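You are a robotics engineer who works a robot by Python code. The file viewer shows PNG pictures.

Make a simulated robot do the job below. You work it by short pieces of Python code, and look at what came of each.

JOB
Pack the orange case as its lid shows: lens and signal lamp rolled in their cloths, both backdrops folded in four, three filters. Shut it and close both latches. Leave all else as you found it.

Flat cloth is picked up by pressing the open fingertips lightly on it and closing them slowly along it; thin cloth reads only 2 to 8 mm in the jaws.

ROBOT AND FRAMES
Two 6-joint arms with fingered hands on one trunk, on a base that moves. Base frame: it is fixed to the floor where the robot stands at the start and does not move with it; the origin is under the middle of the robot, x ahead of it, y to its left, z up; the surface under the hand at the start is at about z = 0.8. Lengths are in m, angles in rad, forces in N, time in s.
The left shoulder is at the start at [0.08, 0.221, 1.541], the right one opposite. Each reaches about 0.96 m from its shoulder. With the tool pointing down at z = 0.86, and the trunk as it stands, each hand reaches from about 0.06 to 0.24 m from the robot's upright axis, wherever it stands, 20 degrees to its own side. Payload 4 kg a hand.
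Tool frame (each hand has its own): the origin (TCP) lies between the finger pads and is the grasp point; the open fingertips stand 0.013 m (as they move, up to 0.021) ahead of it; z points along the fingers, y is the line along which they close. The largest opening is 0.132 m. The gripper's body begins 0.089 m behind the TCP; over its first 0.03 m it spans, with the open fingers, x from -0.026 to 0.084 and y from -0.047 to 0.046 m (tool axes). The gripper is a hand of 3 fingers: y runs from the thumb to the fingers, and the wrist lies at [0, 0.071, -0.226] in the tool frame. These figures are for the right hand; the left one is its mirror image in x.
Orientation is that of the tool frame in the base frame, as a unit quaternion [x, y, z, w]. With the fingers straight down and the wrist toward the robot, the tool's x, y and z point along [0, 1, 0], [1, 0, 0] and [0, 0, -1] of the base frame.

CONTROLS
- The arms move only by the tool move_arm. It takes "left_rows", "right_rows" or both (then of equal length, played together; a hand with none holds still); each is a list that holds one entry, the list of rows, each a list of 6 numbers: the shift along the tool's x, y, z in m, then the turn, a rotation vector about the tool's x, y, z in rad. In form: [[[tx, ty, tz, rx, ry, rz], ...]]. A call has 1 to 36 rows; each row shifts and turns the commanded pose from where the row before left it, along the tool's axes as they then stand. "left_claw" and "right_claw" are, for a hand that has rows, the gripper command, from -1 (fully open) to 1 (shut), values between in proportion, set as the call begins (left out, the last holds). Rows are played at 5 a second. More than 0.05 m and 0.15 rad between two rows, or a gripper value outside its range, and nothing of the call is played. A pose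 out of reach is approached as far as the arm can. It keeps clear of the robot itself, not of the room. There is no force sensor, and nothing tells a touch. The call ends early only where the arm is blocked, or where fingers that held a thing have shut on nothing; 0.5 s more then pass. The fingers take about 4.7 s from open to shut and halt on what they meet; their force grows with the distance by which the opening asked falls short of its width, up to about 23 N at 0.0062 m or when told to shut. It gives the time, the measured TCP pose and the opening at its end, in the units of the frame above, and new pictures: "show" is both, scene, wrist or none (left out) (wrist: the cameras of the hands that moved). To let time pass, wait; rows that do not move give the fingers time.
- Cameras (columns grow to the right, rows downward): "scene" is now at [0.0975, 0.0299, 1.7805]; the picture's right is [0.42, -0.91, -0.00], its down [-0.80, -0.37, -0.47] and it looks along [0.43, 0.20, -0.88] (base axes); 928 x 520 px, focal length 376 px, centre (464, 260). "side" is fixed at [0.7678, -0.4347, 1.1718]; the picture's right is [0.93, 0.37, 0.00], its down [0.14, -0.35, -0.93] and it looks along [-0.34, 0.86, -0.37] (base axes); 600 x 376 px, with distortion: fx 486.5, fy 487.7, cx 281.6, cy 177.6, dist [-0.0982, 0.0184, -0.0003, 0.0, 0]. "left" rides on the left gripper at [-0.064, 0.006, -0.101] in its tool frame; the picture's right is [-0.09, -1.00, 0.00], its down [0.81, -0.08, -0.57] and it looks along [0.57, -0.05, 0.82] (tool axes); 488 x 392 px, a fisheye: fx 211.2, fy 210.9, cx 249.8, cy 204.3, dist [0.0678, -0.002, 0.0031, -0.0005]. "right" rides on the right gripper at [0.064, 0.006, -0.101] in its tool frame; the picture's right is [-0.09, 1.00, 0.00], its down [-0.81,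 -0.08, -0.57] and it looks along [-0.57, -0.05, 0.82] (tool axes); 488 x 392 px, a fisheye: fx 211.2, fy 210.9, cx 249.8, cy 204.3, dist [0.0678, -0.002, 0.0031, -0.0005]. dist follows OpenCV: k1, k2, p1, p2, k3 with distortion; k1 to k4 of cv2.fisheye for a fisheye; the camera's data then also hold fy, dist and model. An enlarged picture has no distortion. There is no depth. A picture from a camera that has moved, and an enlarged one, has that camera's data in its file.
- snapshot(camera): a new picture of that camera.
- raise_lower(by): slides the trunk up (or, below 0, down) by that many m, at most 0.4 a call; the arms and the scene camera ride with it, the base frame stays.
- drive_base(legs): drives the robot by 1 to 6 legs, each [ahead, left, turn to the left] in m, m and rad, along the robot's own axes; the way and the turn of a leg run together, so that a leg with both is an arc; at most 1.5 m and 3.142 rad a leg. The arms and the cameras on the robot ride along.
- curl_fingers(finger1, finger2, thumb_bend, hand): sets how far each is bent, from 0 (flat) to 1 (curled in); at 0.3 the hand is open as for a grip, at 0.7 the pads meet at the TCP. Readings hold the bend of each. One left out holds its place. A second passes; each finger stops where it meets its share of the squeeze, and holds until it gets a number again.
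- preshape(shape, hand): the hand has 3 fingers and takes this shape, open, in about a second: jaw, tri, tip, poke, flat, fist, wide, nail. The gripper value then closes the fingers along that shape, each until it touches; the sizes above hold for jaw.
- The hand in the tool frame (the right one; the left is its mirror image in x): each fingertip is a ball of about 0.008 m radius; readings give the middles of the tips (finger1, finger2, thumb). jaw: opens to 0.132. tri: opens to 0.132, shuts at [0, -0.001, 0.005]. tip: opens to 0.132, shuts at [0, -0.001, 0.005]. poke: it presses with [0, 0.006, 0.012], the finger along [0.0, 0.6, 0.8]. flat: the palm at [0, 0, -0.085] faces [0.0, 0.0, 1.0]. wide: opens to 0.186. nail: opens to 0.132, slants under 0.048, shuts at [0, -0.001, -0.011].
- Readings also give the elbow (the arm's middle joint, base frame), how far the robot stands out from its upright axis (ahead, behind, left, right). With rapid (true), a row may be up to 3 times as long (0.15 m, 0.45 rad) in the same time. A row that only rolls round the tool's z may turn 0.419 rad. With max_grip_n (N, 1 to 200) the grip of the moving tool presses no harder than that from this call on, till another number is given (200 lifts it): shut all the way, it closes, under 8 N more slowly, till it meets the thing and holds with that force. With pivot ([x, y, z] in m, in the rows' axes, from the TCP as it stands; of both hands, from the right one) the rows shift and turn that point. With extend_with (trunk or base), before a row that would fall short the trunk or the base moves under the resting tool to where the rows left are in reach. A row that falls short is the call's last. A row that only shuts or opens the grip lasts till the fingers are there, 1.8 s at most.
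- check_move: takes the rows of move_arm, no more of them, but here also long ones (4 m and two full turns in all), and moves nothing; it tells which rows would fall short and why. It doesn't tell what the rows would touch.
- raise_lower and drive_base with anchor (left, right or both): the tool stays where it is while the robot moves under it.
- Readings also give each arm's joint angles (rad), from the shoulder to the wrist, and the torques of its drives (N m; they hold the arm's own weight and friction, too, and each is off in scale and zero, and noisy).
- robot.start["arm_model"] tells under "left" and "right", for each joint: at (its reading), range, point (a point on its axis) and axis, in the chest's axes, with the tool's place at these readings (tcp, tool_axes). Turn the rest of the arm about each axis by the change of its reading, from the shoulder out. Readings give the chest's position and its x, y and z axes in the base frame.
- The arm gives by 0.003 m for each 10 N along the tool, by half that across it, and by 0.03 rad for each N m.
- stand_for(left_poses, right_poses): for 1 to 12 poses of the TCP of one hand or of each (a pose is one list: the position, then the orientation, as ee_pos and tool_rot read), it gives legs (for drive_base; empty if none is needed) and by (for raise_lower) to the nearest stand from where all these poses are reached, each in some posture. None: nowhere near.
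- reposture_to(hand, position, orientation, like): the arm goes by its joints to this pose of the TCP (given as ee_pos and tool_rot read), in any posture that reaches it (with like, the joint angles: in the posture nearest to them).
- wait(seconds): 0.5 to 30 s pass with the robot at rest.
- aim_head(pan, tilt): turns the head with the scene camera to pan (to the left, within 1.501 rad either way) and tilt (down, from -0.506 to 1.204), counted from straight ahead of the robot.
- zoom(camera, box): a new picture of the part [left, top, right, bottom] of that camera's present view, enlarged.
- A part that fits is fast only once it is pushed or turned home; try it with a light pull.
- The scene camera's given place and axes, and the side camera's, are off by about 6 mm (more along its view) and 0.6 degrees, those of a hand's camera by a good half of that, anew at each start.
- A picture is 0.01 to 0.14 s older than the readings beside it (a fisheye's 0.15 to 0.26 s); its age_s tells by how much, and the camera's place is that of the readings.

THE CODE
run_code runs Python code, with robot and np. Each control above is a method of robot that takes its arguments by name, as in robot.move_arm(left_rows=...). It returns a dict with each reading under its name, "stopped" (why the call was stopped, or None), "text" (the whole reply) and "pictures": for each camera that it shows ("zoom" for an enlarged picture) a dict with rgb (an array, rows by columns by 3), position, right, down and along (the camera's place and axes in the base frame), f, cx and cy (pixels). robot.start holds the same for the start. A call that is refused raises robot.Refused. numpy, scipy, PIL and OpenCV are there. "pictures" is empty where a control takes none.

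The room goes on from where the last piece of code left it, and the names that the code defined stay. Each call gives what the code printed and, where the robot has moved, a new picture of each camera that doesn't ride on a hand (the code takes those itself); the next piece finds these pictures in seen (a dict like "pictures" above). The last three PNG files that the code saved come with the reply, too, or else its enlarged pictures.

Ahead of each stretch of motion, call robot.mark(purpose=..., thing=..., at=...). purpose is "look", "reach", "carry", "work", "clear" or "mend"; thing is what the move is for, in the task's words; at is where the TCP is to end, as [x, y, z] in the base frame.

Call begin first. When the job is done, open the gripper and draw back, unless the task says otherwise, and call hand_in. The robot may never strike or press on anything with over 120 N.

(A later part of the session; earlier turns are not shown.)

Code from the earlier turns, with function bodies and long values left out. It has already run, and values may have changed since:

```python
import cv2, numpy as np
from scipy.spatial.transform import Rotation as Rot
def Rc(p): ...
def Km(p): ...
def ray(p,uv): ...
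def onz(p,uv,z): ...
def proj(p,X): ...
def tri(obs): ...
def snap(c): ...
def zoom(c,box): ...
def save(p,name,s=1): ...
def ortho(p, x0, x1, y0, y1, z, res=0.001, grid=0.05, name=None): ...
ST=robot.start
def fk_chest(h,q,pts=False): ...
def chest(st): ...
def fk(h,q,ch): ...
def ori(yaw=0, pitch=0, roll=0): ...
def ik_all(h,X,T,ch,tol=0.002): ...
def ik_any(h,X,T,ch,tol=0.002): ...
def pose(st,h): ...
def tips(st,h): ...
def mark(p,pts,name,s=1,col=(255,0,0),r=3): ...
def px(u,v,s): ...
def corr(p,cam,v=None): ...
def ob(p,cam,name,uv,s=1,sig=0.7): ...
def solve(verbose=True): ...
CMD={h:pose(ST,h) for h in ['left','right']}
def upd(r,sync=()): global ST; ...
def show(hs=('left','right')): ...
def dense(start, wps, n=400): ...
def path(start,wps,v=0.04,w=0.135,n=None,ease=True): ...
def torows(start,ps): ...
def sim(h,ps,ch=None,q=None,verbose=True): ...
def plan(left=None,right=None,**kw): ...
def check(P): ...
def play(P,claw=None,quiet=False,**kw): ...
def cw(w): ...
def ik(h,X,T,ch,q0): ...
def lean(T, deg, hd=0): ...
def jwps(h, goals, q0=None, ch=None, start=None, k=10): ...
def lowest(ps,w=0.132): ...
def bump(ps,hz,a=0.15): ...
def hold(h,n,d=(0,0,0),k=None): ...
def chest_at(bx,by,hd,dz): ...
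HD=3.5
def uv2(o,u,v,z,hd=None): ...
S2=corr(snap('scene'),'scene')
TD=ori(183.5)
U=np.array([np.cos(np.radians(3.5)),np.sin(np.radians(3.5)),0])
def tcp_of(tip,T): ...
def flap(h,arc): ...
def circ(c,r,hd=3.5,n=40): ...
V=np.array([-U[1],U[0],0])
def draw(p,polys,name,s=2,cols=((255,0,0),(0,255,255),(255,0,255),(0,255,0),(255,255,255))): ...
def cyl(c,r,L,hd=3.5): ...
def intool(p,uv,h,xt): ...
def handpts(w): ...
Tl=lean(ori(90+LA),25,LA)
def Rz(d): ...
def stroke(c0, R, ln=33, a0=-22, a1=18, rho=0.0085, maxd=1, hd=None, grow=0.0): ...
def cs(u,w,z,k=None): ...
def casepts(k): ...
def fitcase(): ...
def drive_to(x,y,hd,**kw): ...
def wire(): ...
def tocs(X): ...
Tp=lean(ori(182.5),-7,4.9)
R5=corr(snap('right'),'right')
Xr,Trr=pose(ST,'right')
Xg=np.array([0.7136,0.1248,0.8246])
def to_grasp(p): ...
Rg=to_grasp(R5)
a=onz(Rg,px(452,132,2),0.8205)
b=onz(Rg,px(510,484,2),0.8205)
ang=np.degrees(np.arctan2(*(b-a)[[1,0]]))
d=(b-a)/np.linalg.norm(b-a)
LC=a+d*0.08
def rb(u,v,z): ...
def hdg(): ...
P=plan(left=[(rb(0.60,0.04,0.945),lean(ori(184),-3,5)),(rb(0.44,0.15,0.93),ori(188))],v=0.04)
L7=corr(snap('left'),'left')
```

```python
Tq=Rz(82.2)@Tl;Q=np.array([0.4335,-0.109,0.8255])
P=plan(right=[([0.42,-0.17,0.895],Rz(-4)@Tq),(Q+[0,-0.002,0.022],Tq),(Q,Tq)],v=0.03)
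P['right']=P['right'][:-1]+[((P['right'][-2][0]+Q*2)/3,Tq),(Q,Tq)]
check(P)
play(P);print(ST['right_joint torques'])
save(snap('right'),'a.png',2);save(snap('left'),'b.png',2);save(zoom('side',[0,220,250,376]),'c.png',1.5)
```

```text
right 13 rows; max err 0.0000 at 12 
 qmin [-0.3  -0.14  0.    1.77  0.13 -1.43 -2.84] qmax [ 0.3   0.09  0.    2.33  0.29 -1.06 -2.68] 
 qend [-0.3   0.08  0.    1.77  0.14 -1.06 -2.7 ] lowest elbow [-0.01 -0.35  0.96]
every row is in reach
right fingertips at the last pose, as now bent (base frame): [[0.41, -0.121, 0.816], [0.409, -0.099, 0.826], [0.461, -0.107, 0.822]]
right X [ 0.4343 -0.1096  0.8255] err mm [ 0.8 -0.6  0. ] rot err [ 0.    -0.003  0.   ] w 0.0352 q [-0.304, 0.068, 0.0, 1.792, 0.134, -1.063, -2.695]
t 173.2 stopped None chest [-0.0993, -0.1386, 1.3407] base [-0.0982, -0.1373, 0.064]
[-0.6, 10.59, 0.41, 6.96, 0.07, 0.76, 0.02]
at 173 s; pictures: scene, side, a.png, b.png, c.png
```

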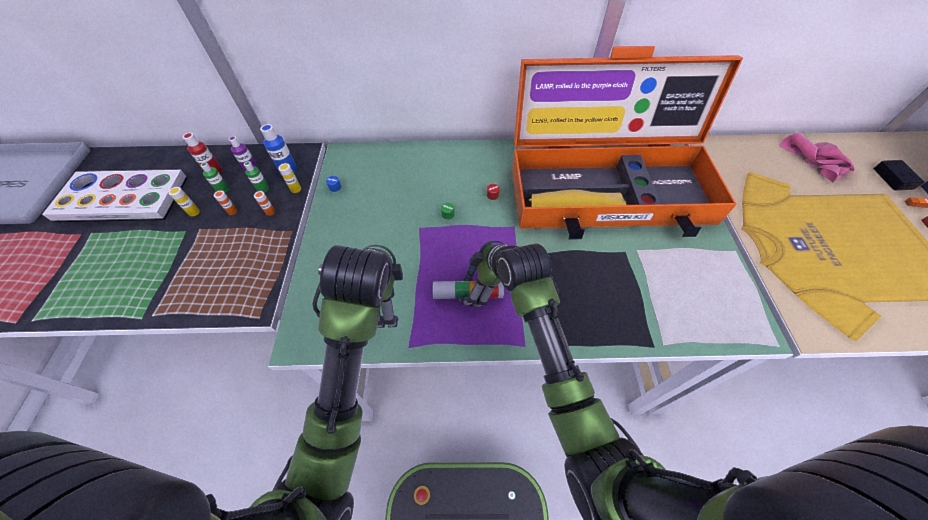

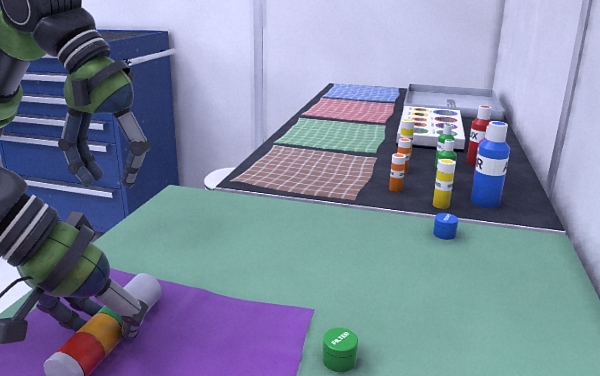

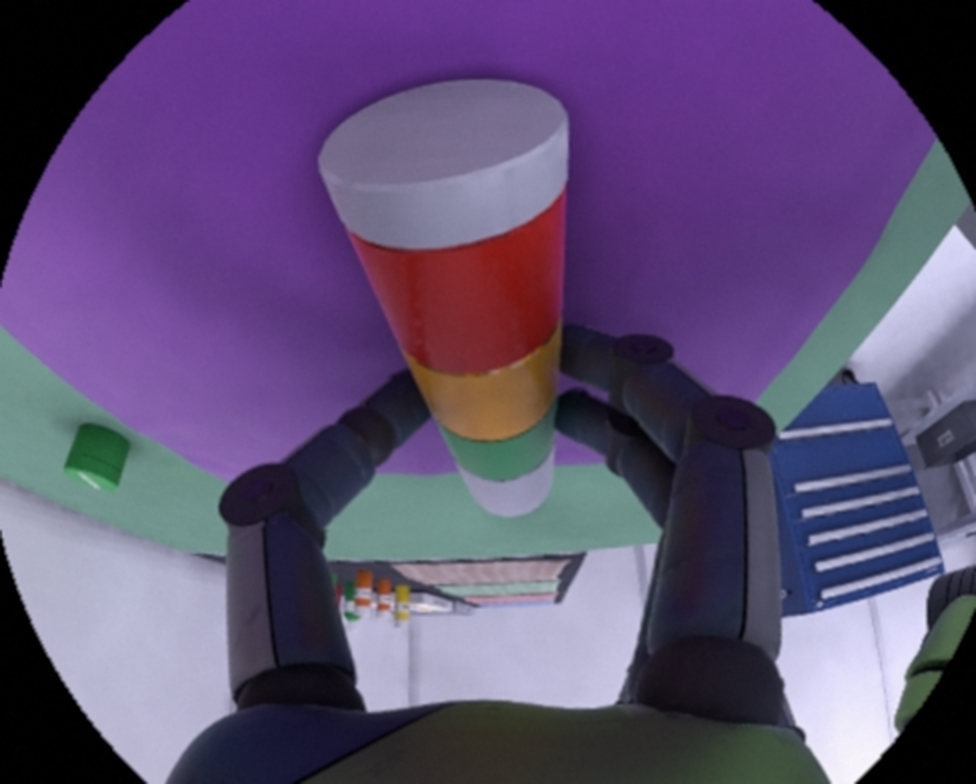

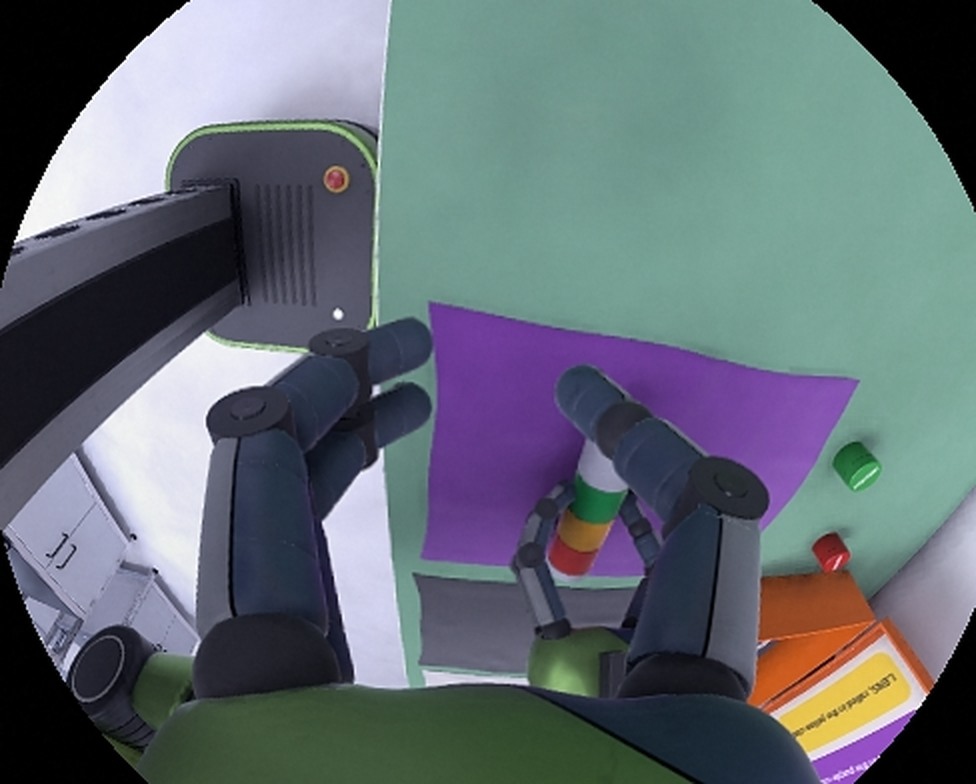

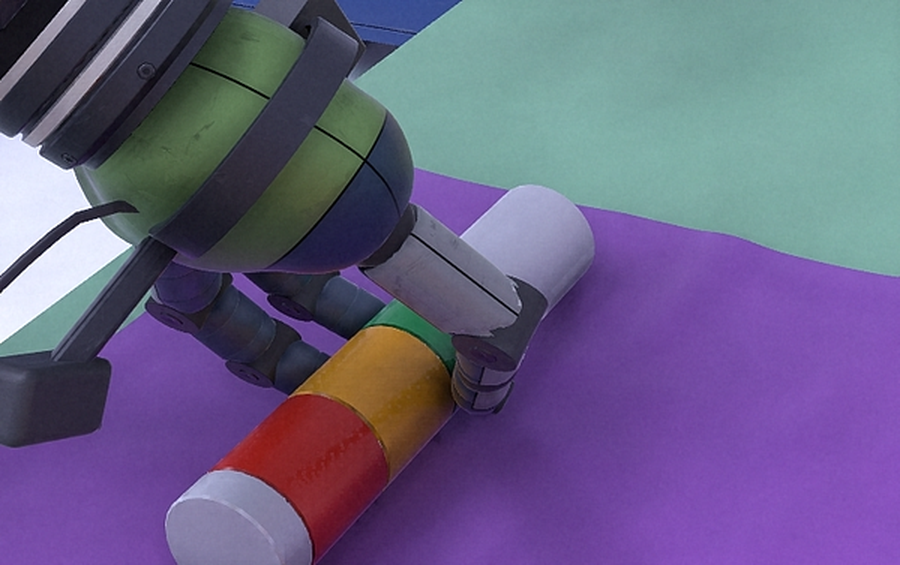

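```python
robot.mark(purpose='clear',thing='signal lamp',at=list(Q+[0,-0.02,0.05]))
ps=hold('right',4,(0,0,-0.0008),1);ps+=path(ps[-1],[(Q+[0,-0.012,0.042],Tq)],v=0.022)
play({'right':ps},claw=cw(0.056),quiet=True)
PL=np.array([0.3375,-0.028,0.814]);PR=np.array([0.3475,-0.197,0.814])
P=plan(left=[(PL+[0,0.004,0.04],TD),(PL+[0,0,0.008],TD)],right=[([0.39,-0.165,0.875],Rot.from_rotvec(Rot.from_matrix(TD@Tq.T).as_rotvec()*0.6).as_matrix()@Tq),(PR+[0,0,0.035],TD),(PR+[0,0,0.008],TD)],v=0.03)
P['left']+=[(PL+[0,0,0.003],TD),(PL,TD)];P['right']+=[(PR+[0,0,0.003],TD),(PR,TD)]
for h in P: sim(h,P[h])
robot.mark(purpose='reach',thing='purple cloth',at=list(PR))
play(P,claw={'right':cw(0.038)})
for h in P: print(ST[h+'_joint torques'])
save(snap('left'),'a.png',2);save(snap('right'),'b.png',2)
```

```text
left 9 rows; max err 0.0000 at 7 
 qmin [-0.43 -0.12  0.    2.02 -0.28 -1.58 -2.9 ] qmax [-0.27 -0.06  0.    2.3  -0.2  -1.26 -2.72] 
 qend [-0.43 -0.12  0.    2.02 -0.28 -1.26 -2.72] lowest elbow [-0.04  0.08  0.96]
right 9 rows; max err 0.0000 at 2 
 qmin [-0.43 -0.13  0.    1.92 -0.29 -1.38 -2.75] qmax [-0.29  0.08  0.    2.12  0.1  -1.23 -2.71] 
 qend [-0.43 -0.13  0.    2.03 -0.29 -1.26 -2.71] lowest elbow [-0.01 -0.36  0.96]
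left X [ 0.3375 -0.0285  0.8154] err mm [ 0.  -0.5  1.4] rot err [ 0.004  0.002 -0.   ] w 0.0368 q [-0.443, -0.127, 0.0, 2.037, -0.293, -1.272, -2.709]
right X [ 0.3479 -0.1977  0.8151] err mm [ 0.4 -0.7  1.1] rot err [0.003 0.    0.001] w 0.038 q [-0.428, -0.138, 0.0, 2.044, -0.283, -1.265, -2.717]
t 178.1 stopped None chest [-0.1002, -0.1389, 1.3408] base [-0.0982, -0.1373, 0.064]
[0.33, 4.48, 0.08, 4.33, -0.29, 0.43, 0.08]
[-0.32, 4.92, 0.41, 4.88, -0.31, 0.26, -0.1]
at 178 s; pictures: scene, side, a.png, b.png
```

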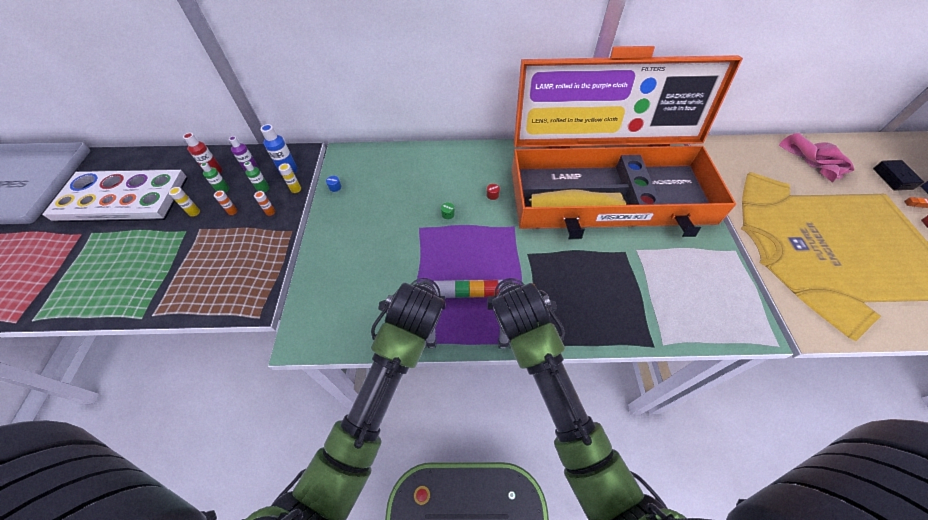

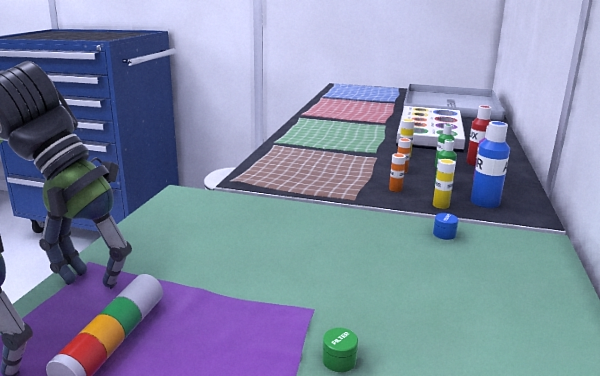

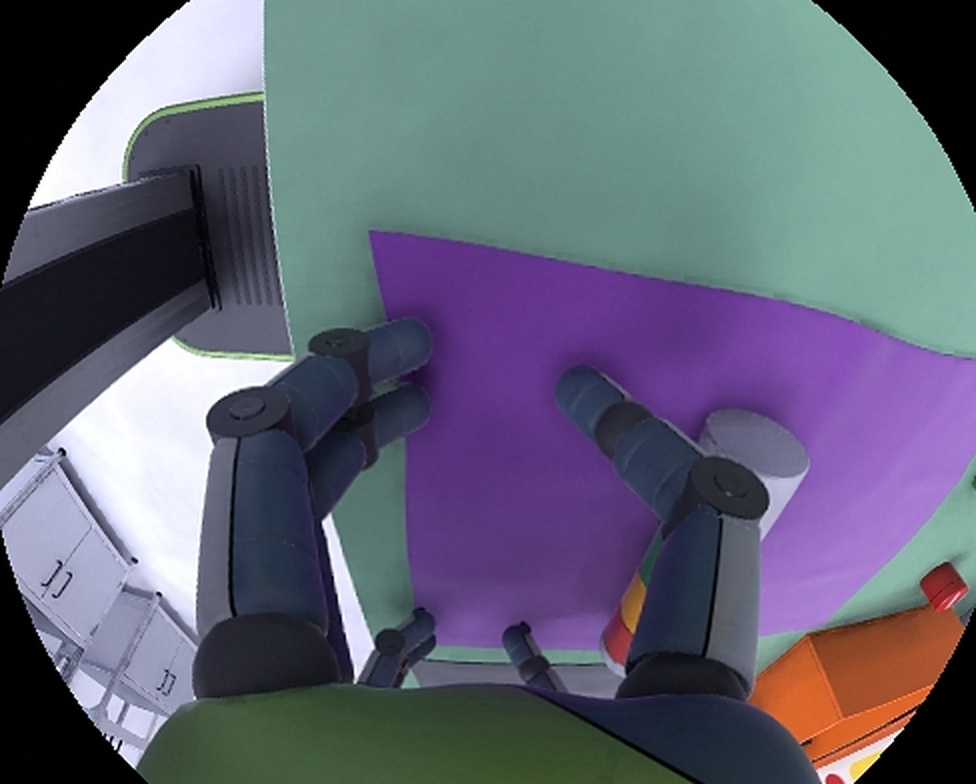

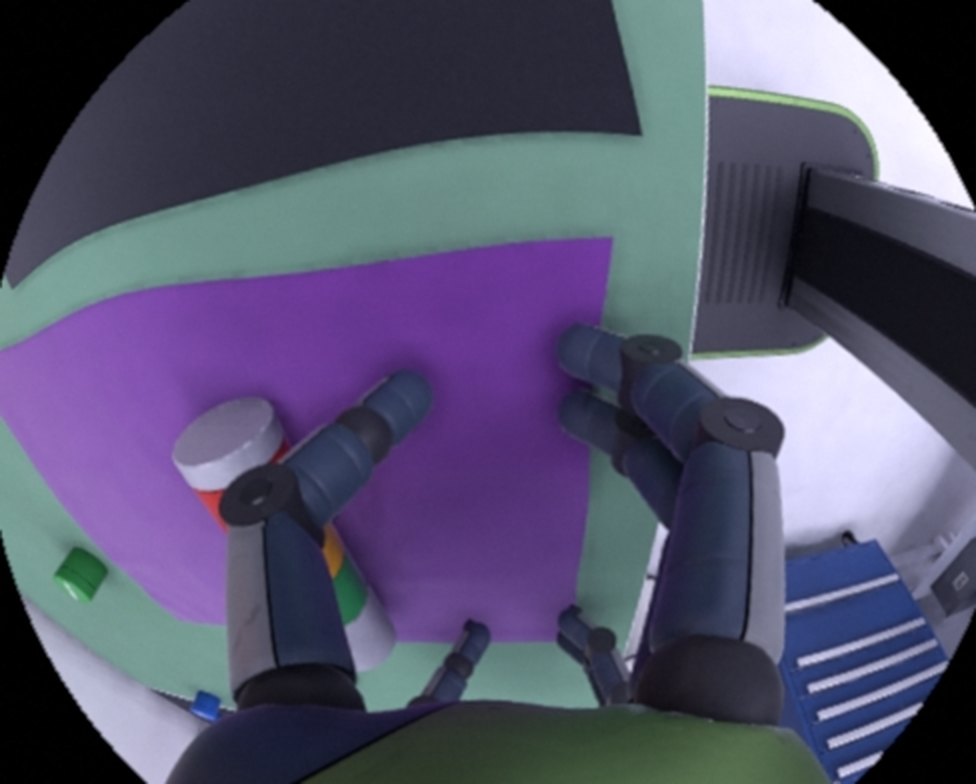

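```python
robot.mark(purpose='work',thing='purple cloth',at=list(PL-U*0.05))
play({h:hold(h,9,(0,0,-0.0005),2) for h in ['left','right']},claw=1,max_grip_n=15,quiet=True)
save(snap('left'),'a.png',2)
fr=[0.04,0.12,0.23,0.35,0.47,0.59,0.71,0.82,0.91,0.97,1.0]
play({h:[(CMD[h][0]+(-U*0.048+V*0.008)*f+[0,0,min(0.006,0.002*(i+1))],TD) for i,f in enumerate(fr)] for h in ['left','right']})
save(snap('right'),'b.png',2)
Zs=corr(zoom('scene',[390,220,560,380]),'scene');ortho(Zs,0.26,0.66,-0.30,0.06,0.8215,0.0005,name='c.png');
```

```text
left X [ 0.29   -0.024   0.8199] err mm [ 0.9 -1.1  0.4] rot err [ 0.    -0.003 -0.   ] w 0.0 q [-0.489, -0.251, 0.0, 2.161, -0.319, -1.283, -2.663]
right X [ 0.2993 -0.1917  0.8192] err mm [ 0.2  0.2 -0.3] rot err [0.003 0.    0.001] w 0.0 q [-0.525, -0.239, 0.0, 2.149, -0.34, -1.295, -2.627]
t 184.6 stopped None chest [-0.1003, -0.1388, 1.3407] base [-0.0982, -0.1373, 0.064]
at 185 s; pictures: scene, side, a.png, b.png, c.png
```

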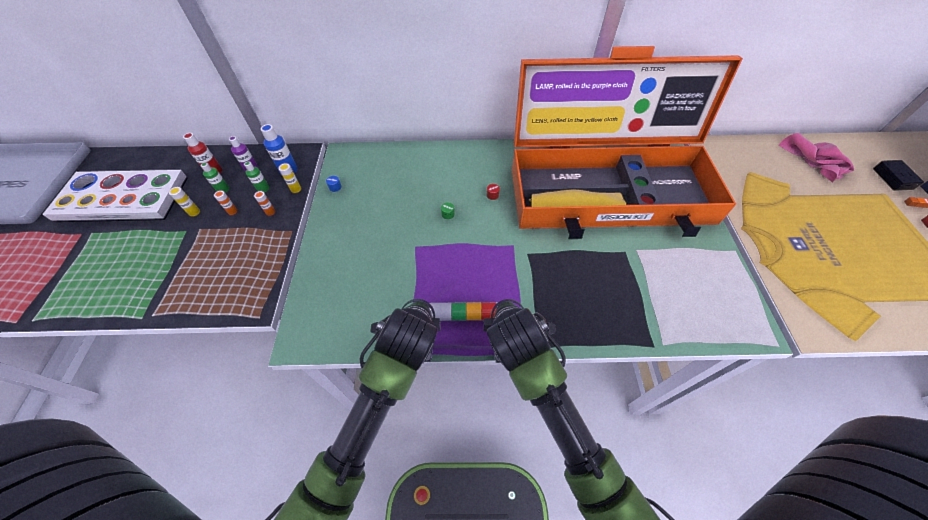

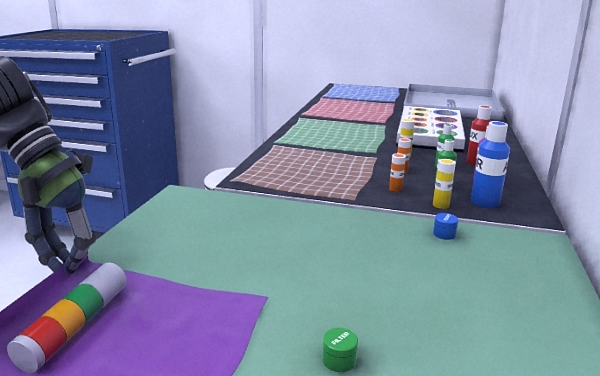

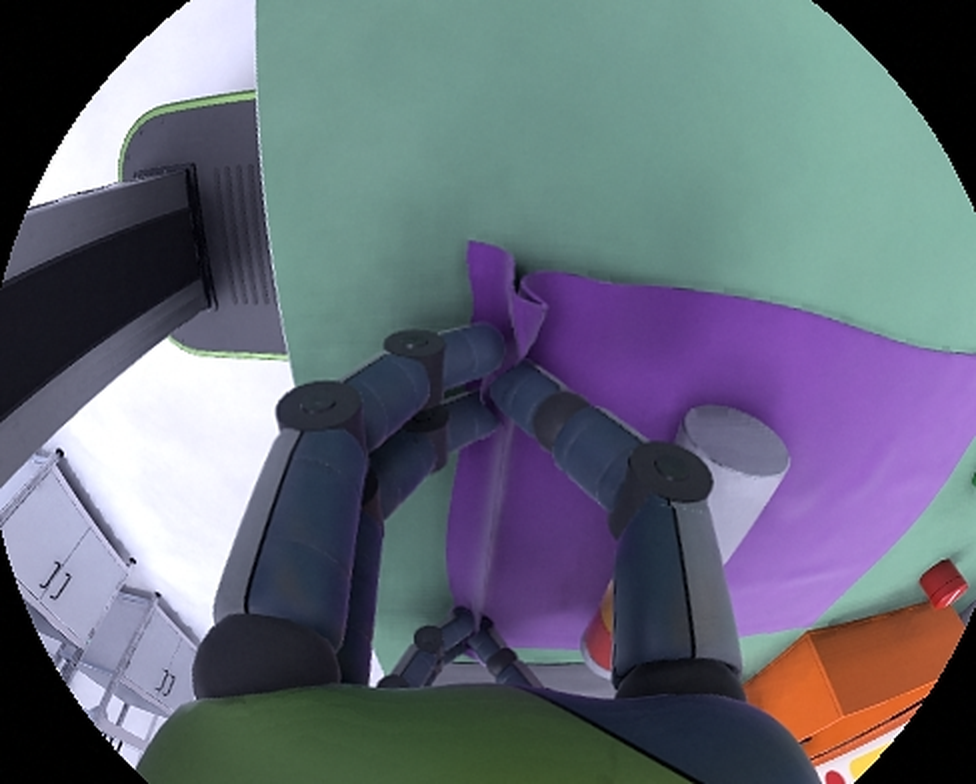

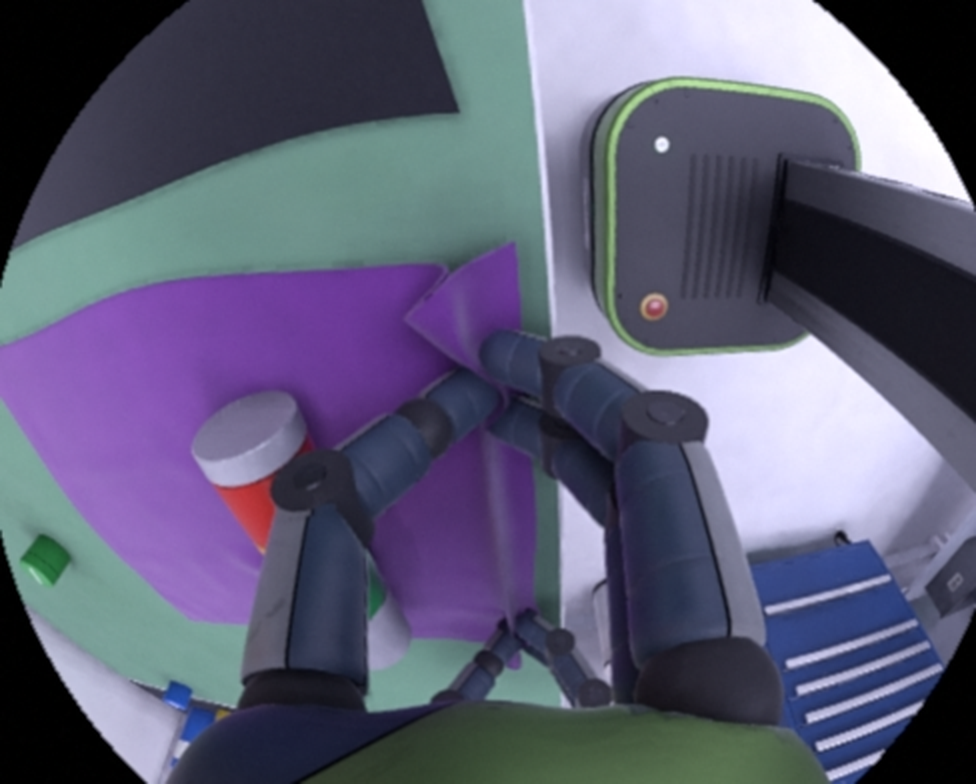

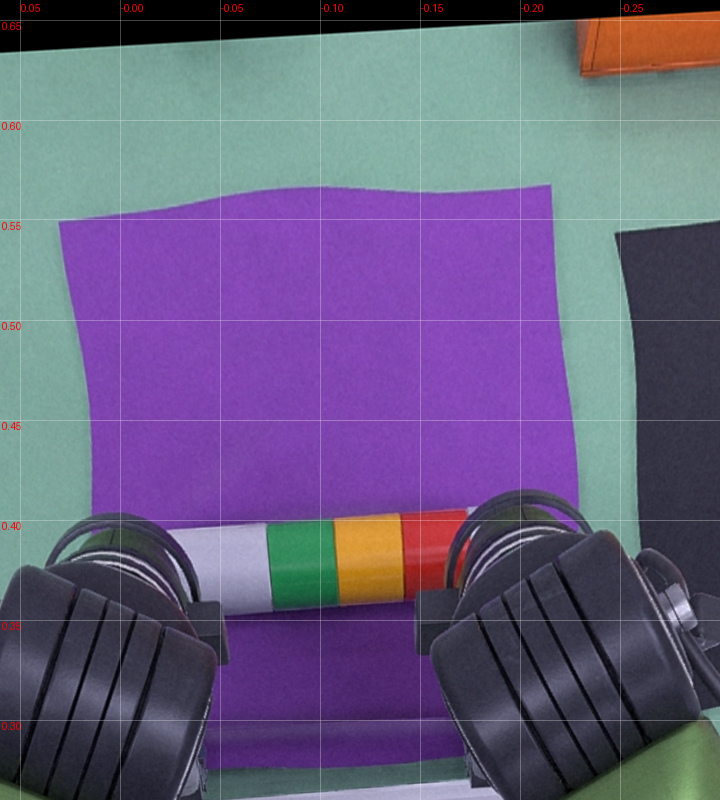

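```python
arc=[(0.004,0.828,-3),(0.02,0.853,-14),(0.05,0.868,-28),(0.083,0.867,-39),(0.106,0.857,-45),(0.117,0.846,-48)]
P=plan(left=flap('left',arc),right=flap('right',arc),v=0.013,w=0.09)
for h in P: sim(h,P[h])
robot.mark(purpose='work',thing='purple cloth',at=list(P['left'][-1][0]))
play(P)
save(snap('left'),'a.png',2);save(snap('right'),'b.png',2);save(zoom('side',[0,230,230,376]),'c.png',1.5)
```

```text
left 14 rows; max err 0.0000 at 3 
 qmin [-0.47 -0.23  0.    1.14 -0.29 -1.91 -2.91] qmax [-0.23  0.56  0.    2.16  0.03 -1.32 -2.69] 
 qend [-0.23  0.56  0.    1.14  0.03 -1.84 -2.91] lowest elbow [-0.04  0.09  0.96]
right 14 rows; max err 0.0000 at 3 
 qmin [-0.51 -0.21  0.    1.13 -0.32 -1.9  -2.88] qmax [-0.25  0.57  0.    2.14  0.04 -1.34 -2.65] 
 qend [-0.25  0.57  0.    1.13  0.04 -1.84 -2.88] lowest elbow [-0.01 -0.35  0.96]
left X [ 0.4093 -0.0167  0.8505] err mm [-0.3 -1.1  1.2] rot err [-0.002  0.     0.   ] w 0.0 q [-0.232, 0.545, 0.0, 1.185, 0.037, -1.861, -2.904]
right X [ 0.4193 -0.1845  0.8507] err mm [-0.3  0.1  1.4] rot err [ 0.004  0.002 -0.003] w 0.0 q [-0.248, 0.548, 0.0, 1.18, 0.04, -1.857, -2.88]
t 188.0 stopped None chest [-0.0977, -0.1386, 1.3407] base [-0.0982, -0.1373, 0.064]
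at 188 s; pictures: scene, side, a.png, b.png, c.png
```

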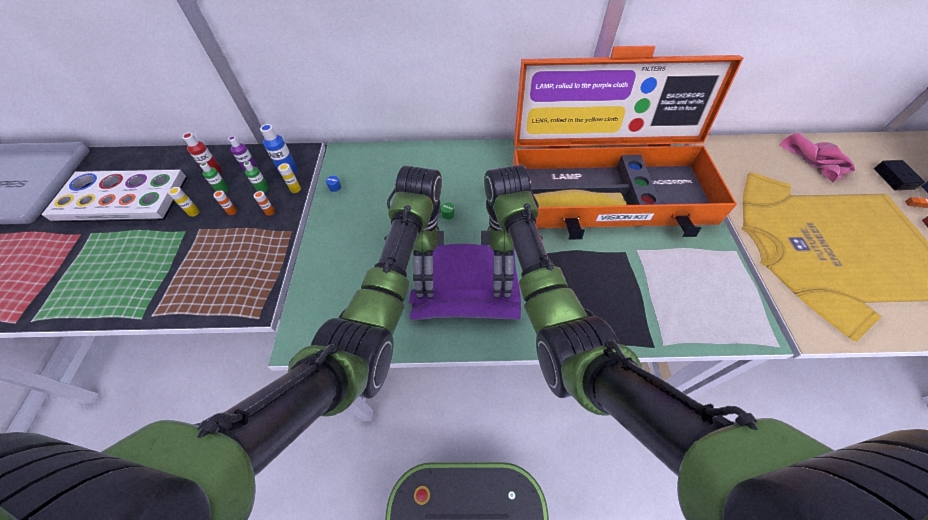

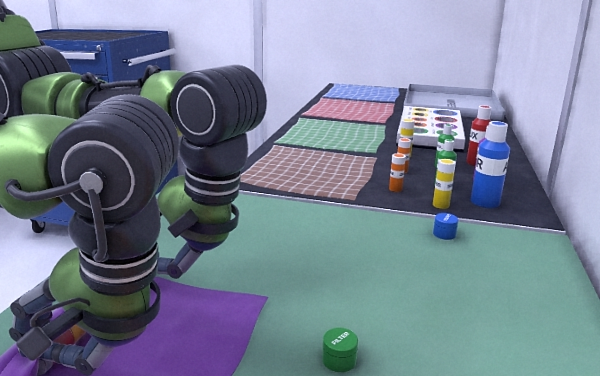

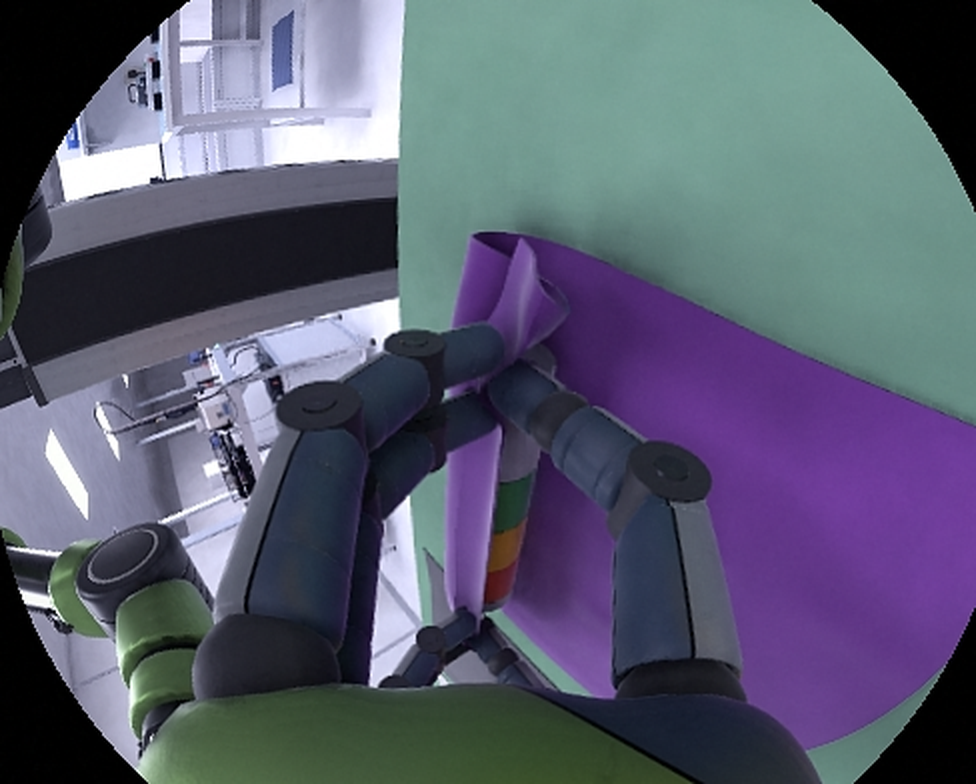

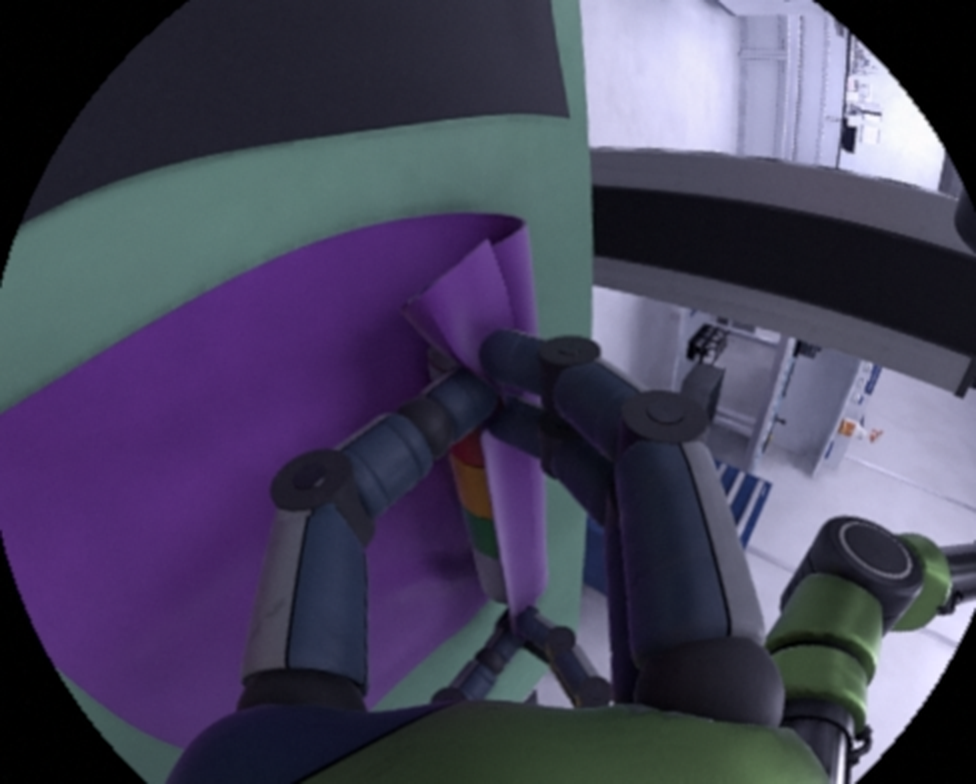

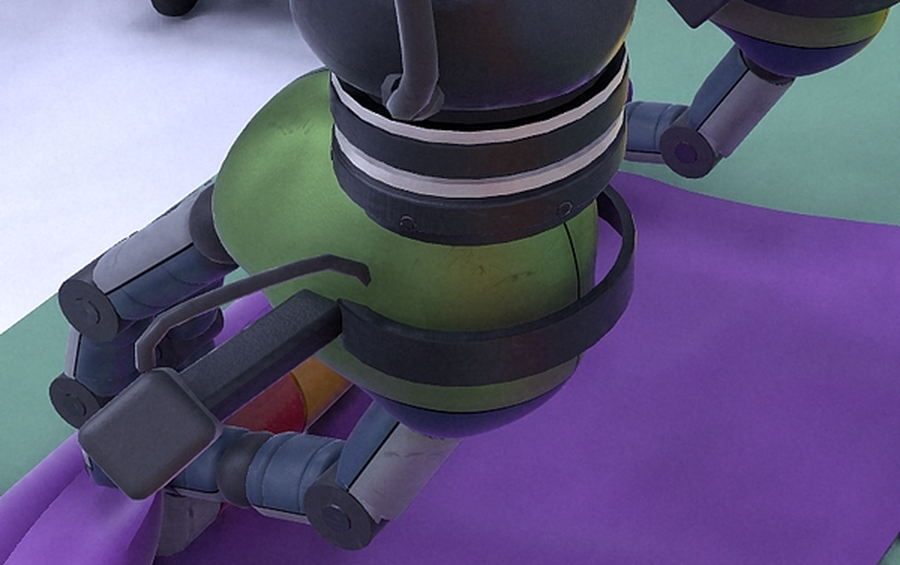

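```python
XL,TL=CMD['left'];XR,TR=CMD['right']
ps={h:hold(h,4) for h in ['left','right']}
Pm=plan(left=[(XL+U*0.027+[0,0,0.02],lean(TL,3,HD)),(XL+U*0.025+[0,-0.01,0.055],lean(TL,22,HD)),([0.40,-0.065,0.915],lean(ori(183.5),10,HD))],
        right=[(XR+U*0.027+[0,0,0.02],lean(TR,3,HD)),(XR+U*0.025+[0,-0.025,0.055],lean(TR,22,HD)),([0.36,-0.27,0.93],ori(177))],v=0.025)
P={h:ps[h]+Pm[h] for h in ps}
for h in P: sim(h,P[h])
robot.mark(purpose='clear',thing='purple cloth',at=[0.40,-0.065,0.915])
play(P,claw={'left':cw(0.026),'right':cw(0.034)})
L8=corr(snap('left'),'left');R8=corr(snap('right'),'right');zs=corr(zoom('side',[0,230,230,376]),'side')
cy=[cyl([0.39,-0.102,0.8215],0.02,0.16,4.5)]
draw(L8,cy,'a.png');draw(R8,cy,'b.png');draw(zs,cy,'c.png',2)
```

```text
left 14 rows; max err 0.0000 at 10 
 qmin [-0.51  0.05  0.    1.14 -0.39 -1.85 -2.92] qmax [-0.22  0.61  0.    2.1   0.03 -1.36 -2.71] 
 qend [-0.51  0.05  0.    2.1  -0.39 -1.36 -2.71] lowest elbow [0.01 0.06 0.97]
right 14 rows; max err 0.0000 at 13 
 qmin [-0.25 -0.04  0.    1.13 -0.22 -1.84 -2.92] qmax [-0.23  0.62  0.    2.3   0.04 -1.6  -2.88] 
 qend [-0.23 -0.04  0.    2.3  -0.22 -1.6  -2.88] lowest elbow [ 0.01 -0.35  0.96]
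left X [ 0.4002 -0.0657  0.9154] err mm [ 0.2 -0.7  0.4] rot err [0.002 0.    0.002] w 0.0256 q [-0.518, 0.051, 0.0, 2.108, -0.398, -1.37, -2.709]
right X [ 0.3602 -0.271   0.9296] err mm [ 0.2 -1.  -0.4] rot err [-0.003  0.     0.001] w 0.0356 q [-0.223, -0.042, 0.0, 2.314, -0.216, -1.6, -2.887]
t 192.1 stopped None chest [-0.0993, -0.1391, 1.3407] base [-0.0982, -0.1373, 0.064]
at 192 s; pictures: scene, side, a.png, b.png, c.png
```

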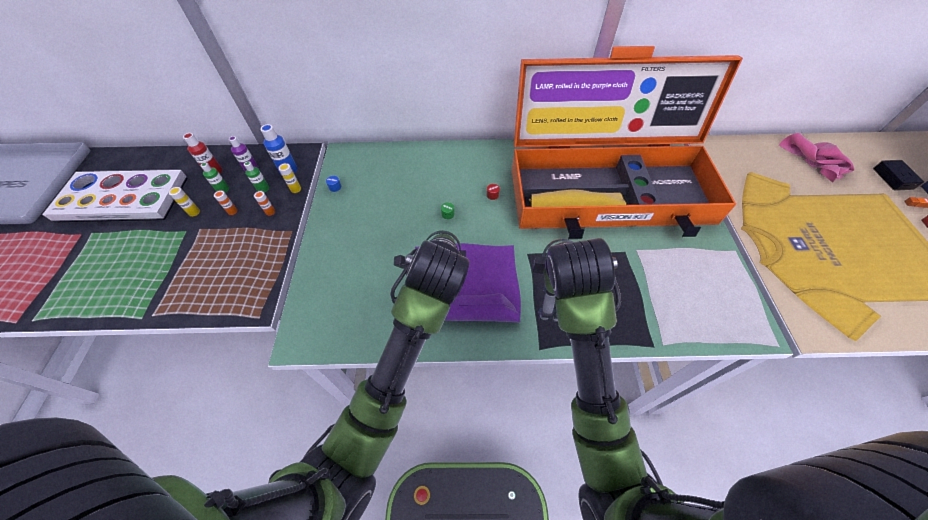

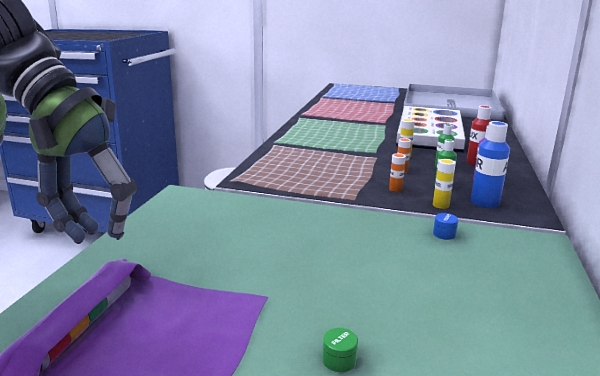

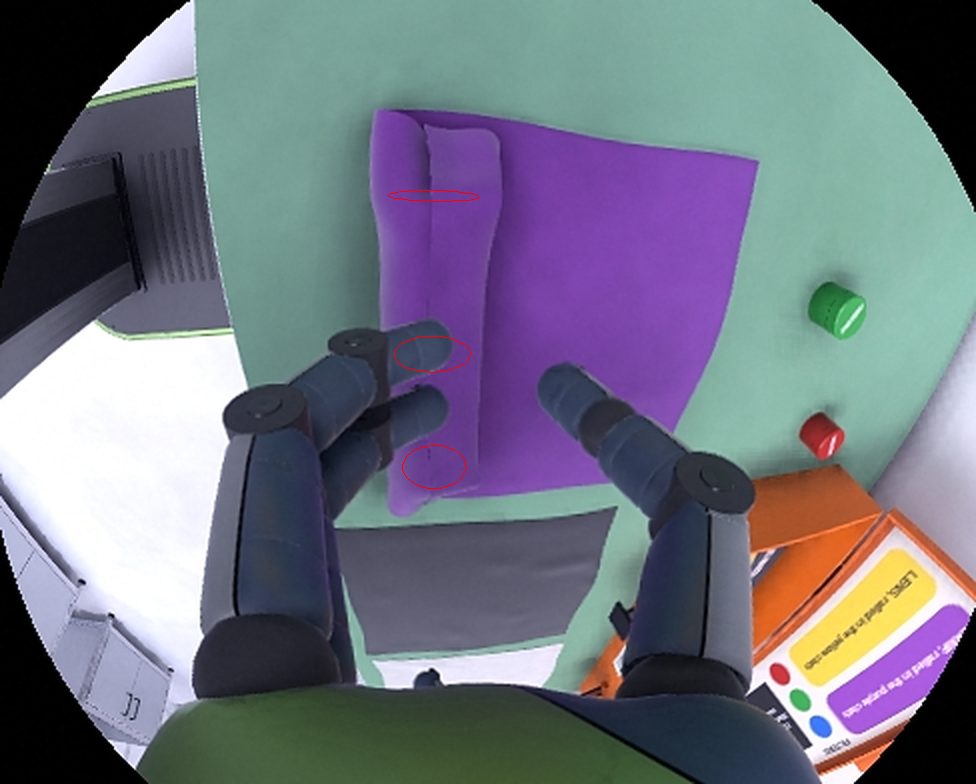

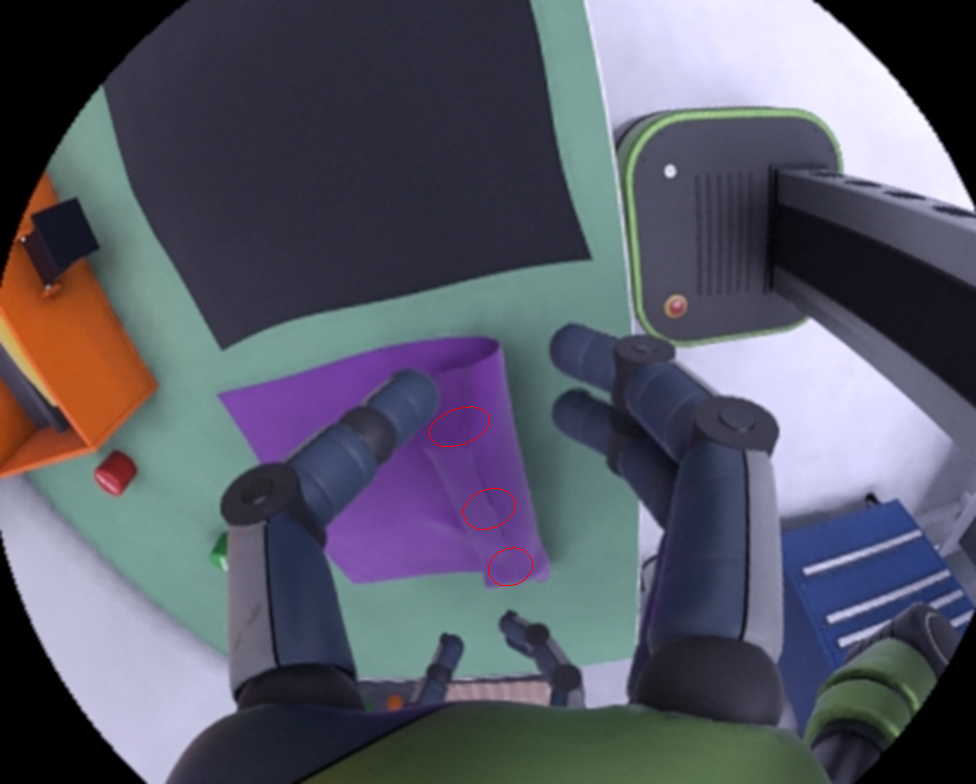

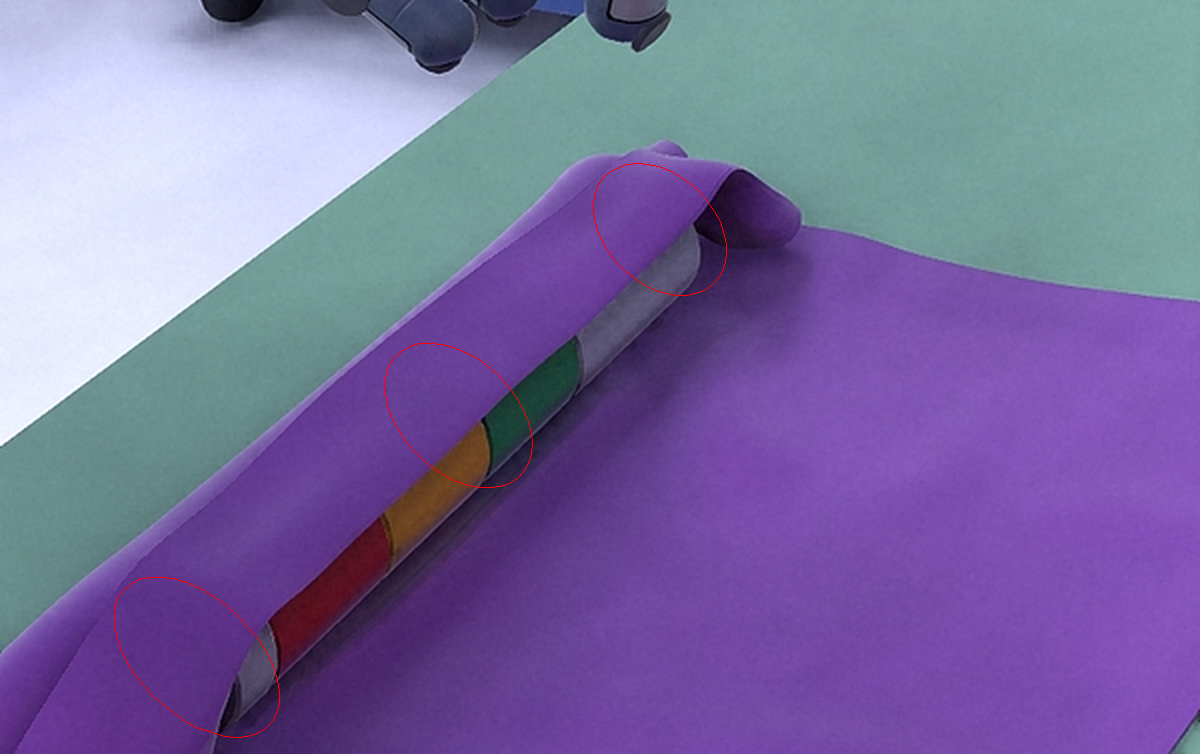

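```python
c1=np.array([0.385,-0.106,0.8215])
sk,Ls=stroke(c1,0.0172,ln=52,rho=0.008,a0=-22,a1=20,grow=0.0015);print(Ls)
Xs,Ts=sk[0]
ps=path(CMD['left'],[(Xs+[0.0,0,0.02],Ts)],v=0.02,w=0.12);ps+=path(ps[-1],[sk[0]],v=0.008)
check({'left':ps+sk[1:]})
robot.mark(purpose='work',thing='signal lamp rolled in the purple cloth',at=list(sk[-1][0]))
play({'left':ps},claw=1);print(ST['left_joint torques'])
save(zoom('side',[0,220,230,376]),'a.png',1.5)
```

```text
0.07497150390101033
left 27 rows; max err 0.0000 at 1 
 qmin [-0.89 -0.27  0.    1.54 -1.63 -1.3  -2.68] qmax [-0.53  0.03  0.    2.12 -0.43 -0.59 -1.52] 
 qend [-0.59  0.03  0.    1.54 -1.63 -0.59 -1.52] lowest elbow [-0.04  0.08  0.96]
every row is in reach
left fingertips at the last pose, as now bent (base frame): [[0.512, -0.087, 0.828], [0.513, -0.111, 0.828], [0.538, -0.097, 0.862]]
left X [ 0.3726 -0.1074  0.851 ] err mm [-0.9 -0.7  0.7] rot err [ 0.002  0.001 -0.005] w 0.0 q [-0.901, -0.271, 0.0, 1.85, -1.611, -0.894, -1.555]
t 195.0 stopped None chest [-0.1005, -0.139, 1.3407] base [-0.0982, -0.1373, 0.064]
[0.4, 3.75, 0.13, 5.26, -0.77, 0.02, 0.14]
at 195 s; pictures: scene, side, a.png
```

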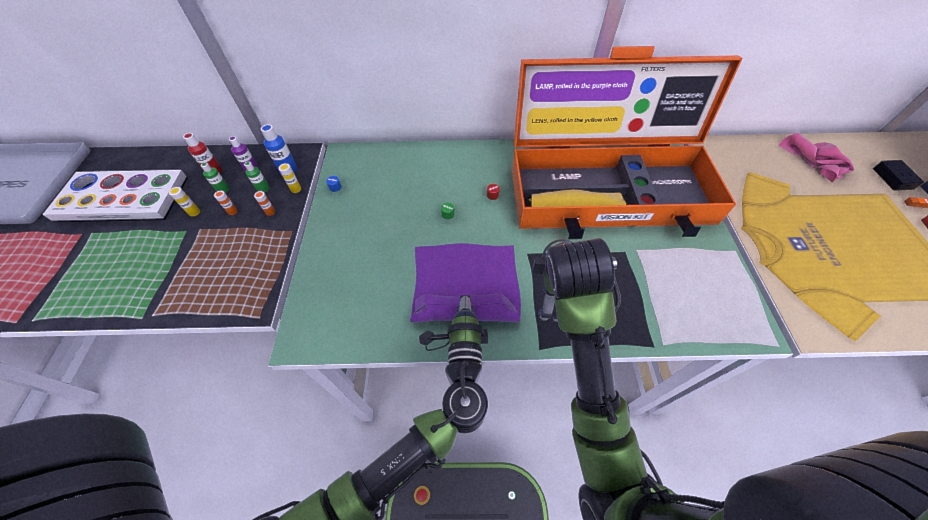

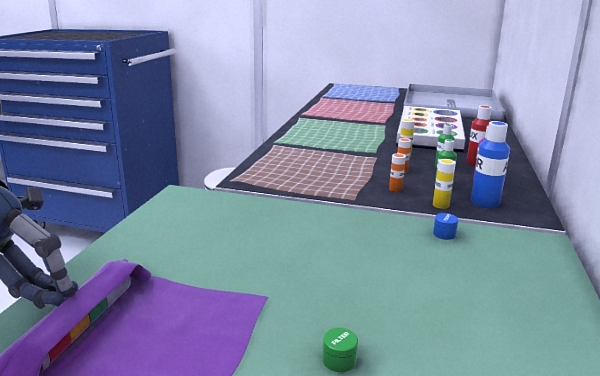

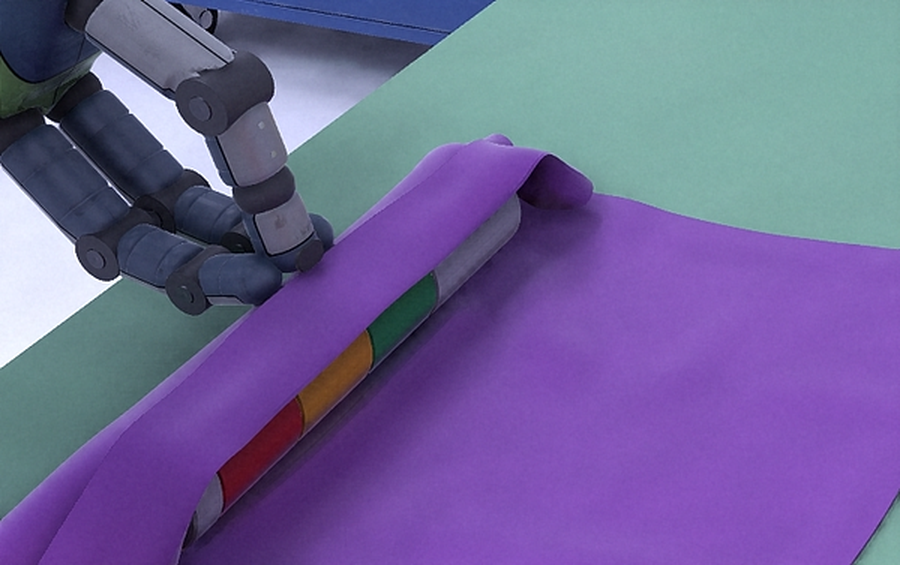

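```python
play({'left':[(x-[0,0,0.0005],t) for x,t in sk[1:8]]});print(ST['left_joint torques'])
save(zoom('side',[0,220,230,376]),'a.png',1.5);save(snap('right'),'b.png',2)
```

```text
left X [ 0.4424 -0.1033  0.8581] err mm [-0.6 -0.8  3.6] rot err [ 0.002  0.001 -0.005] w 0.0 q [-0.733, -0.143, 0.0, 1.759, -1.573, -0.726, -1.602]
t 196.9 stopped None chest [-0.1007, -0.1389, 1.3408] base [-0.0982, -0.1373, 0.064]
[-0.22, 2.26, 0.37, 1.74, 0.73, 0.22, 0.06]
at 197 s; pictures: scene, side, a.png, b.png
```

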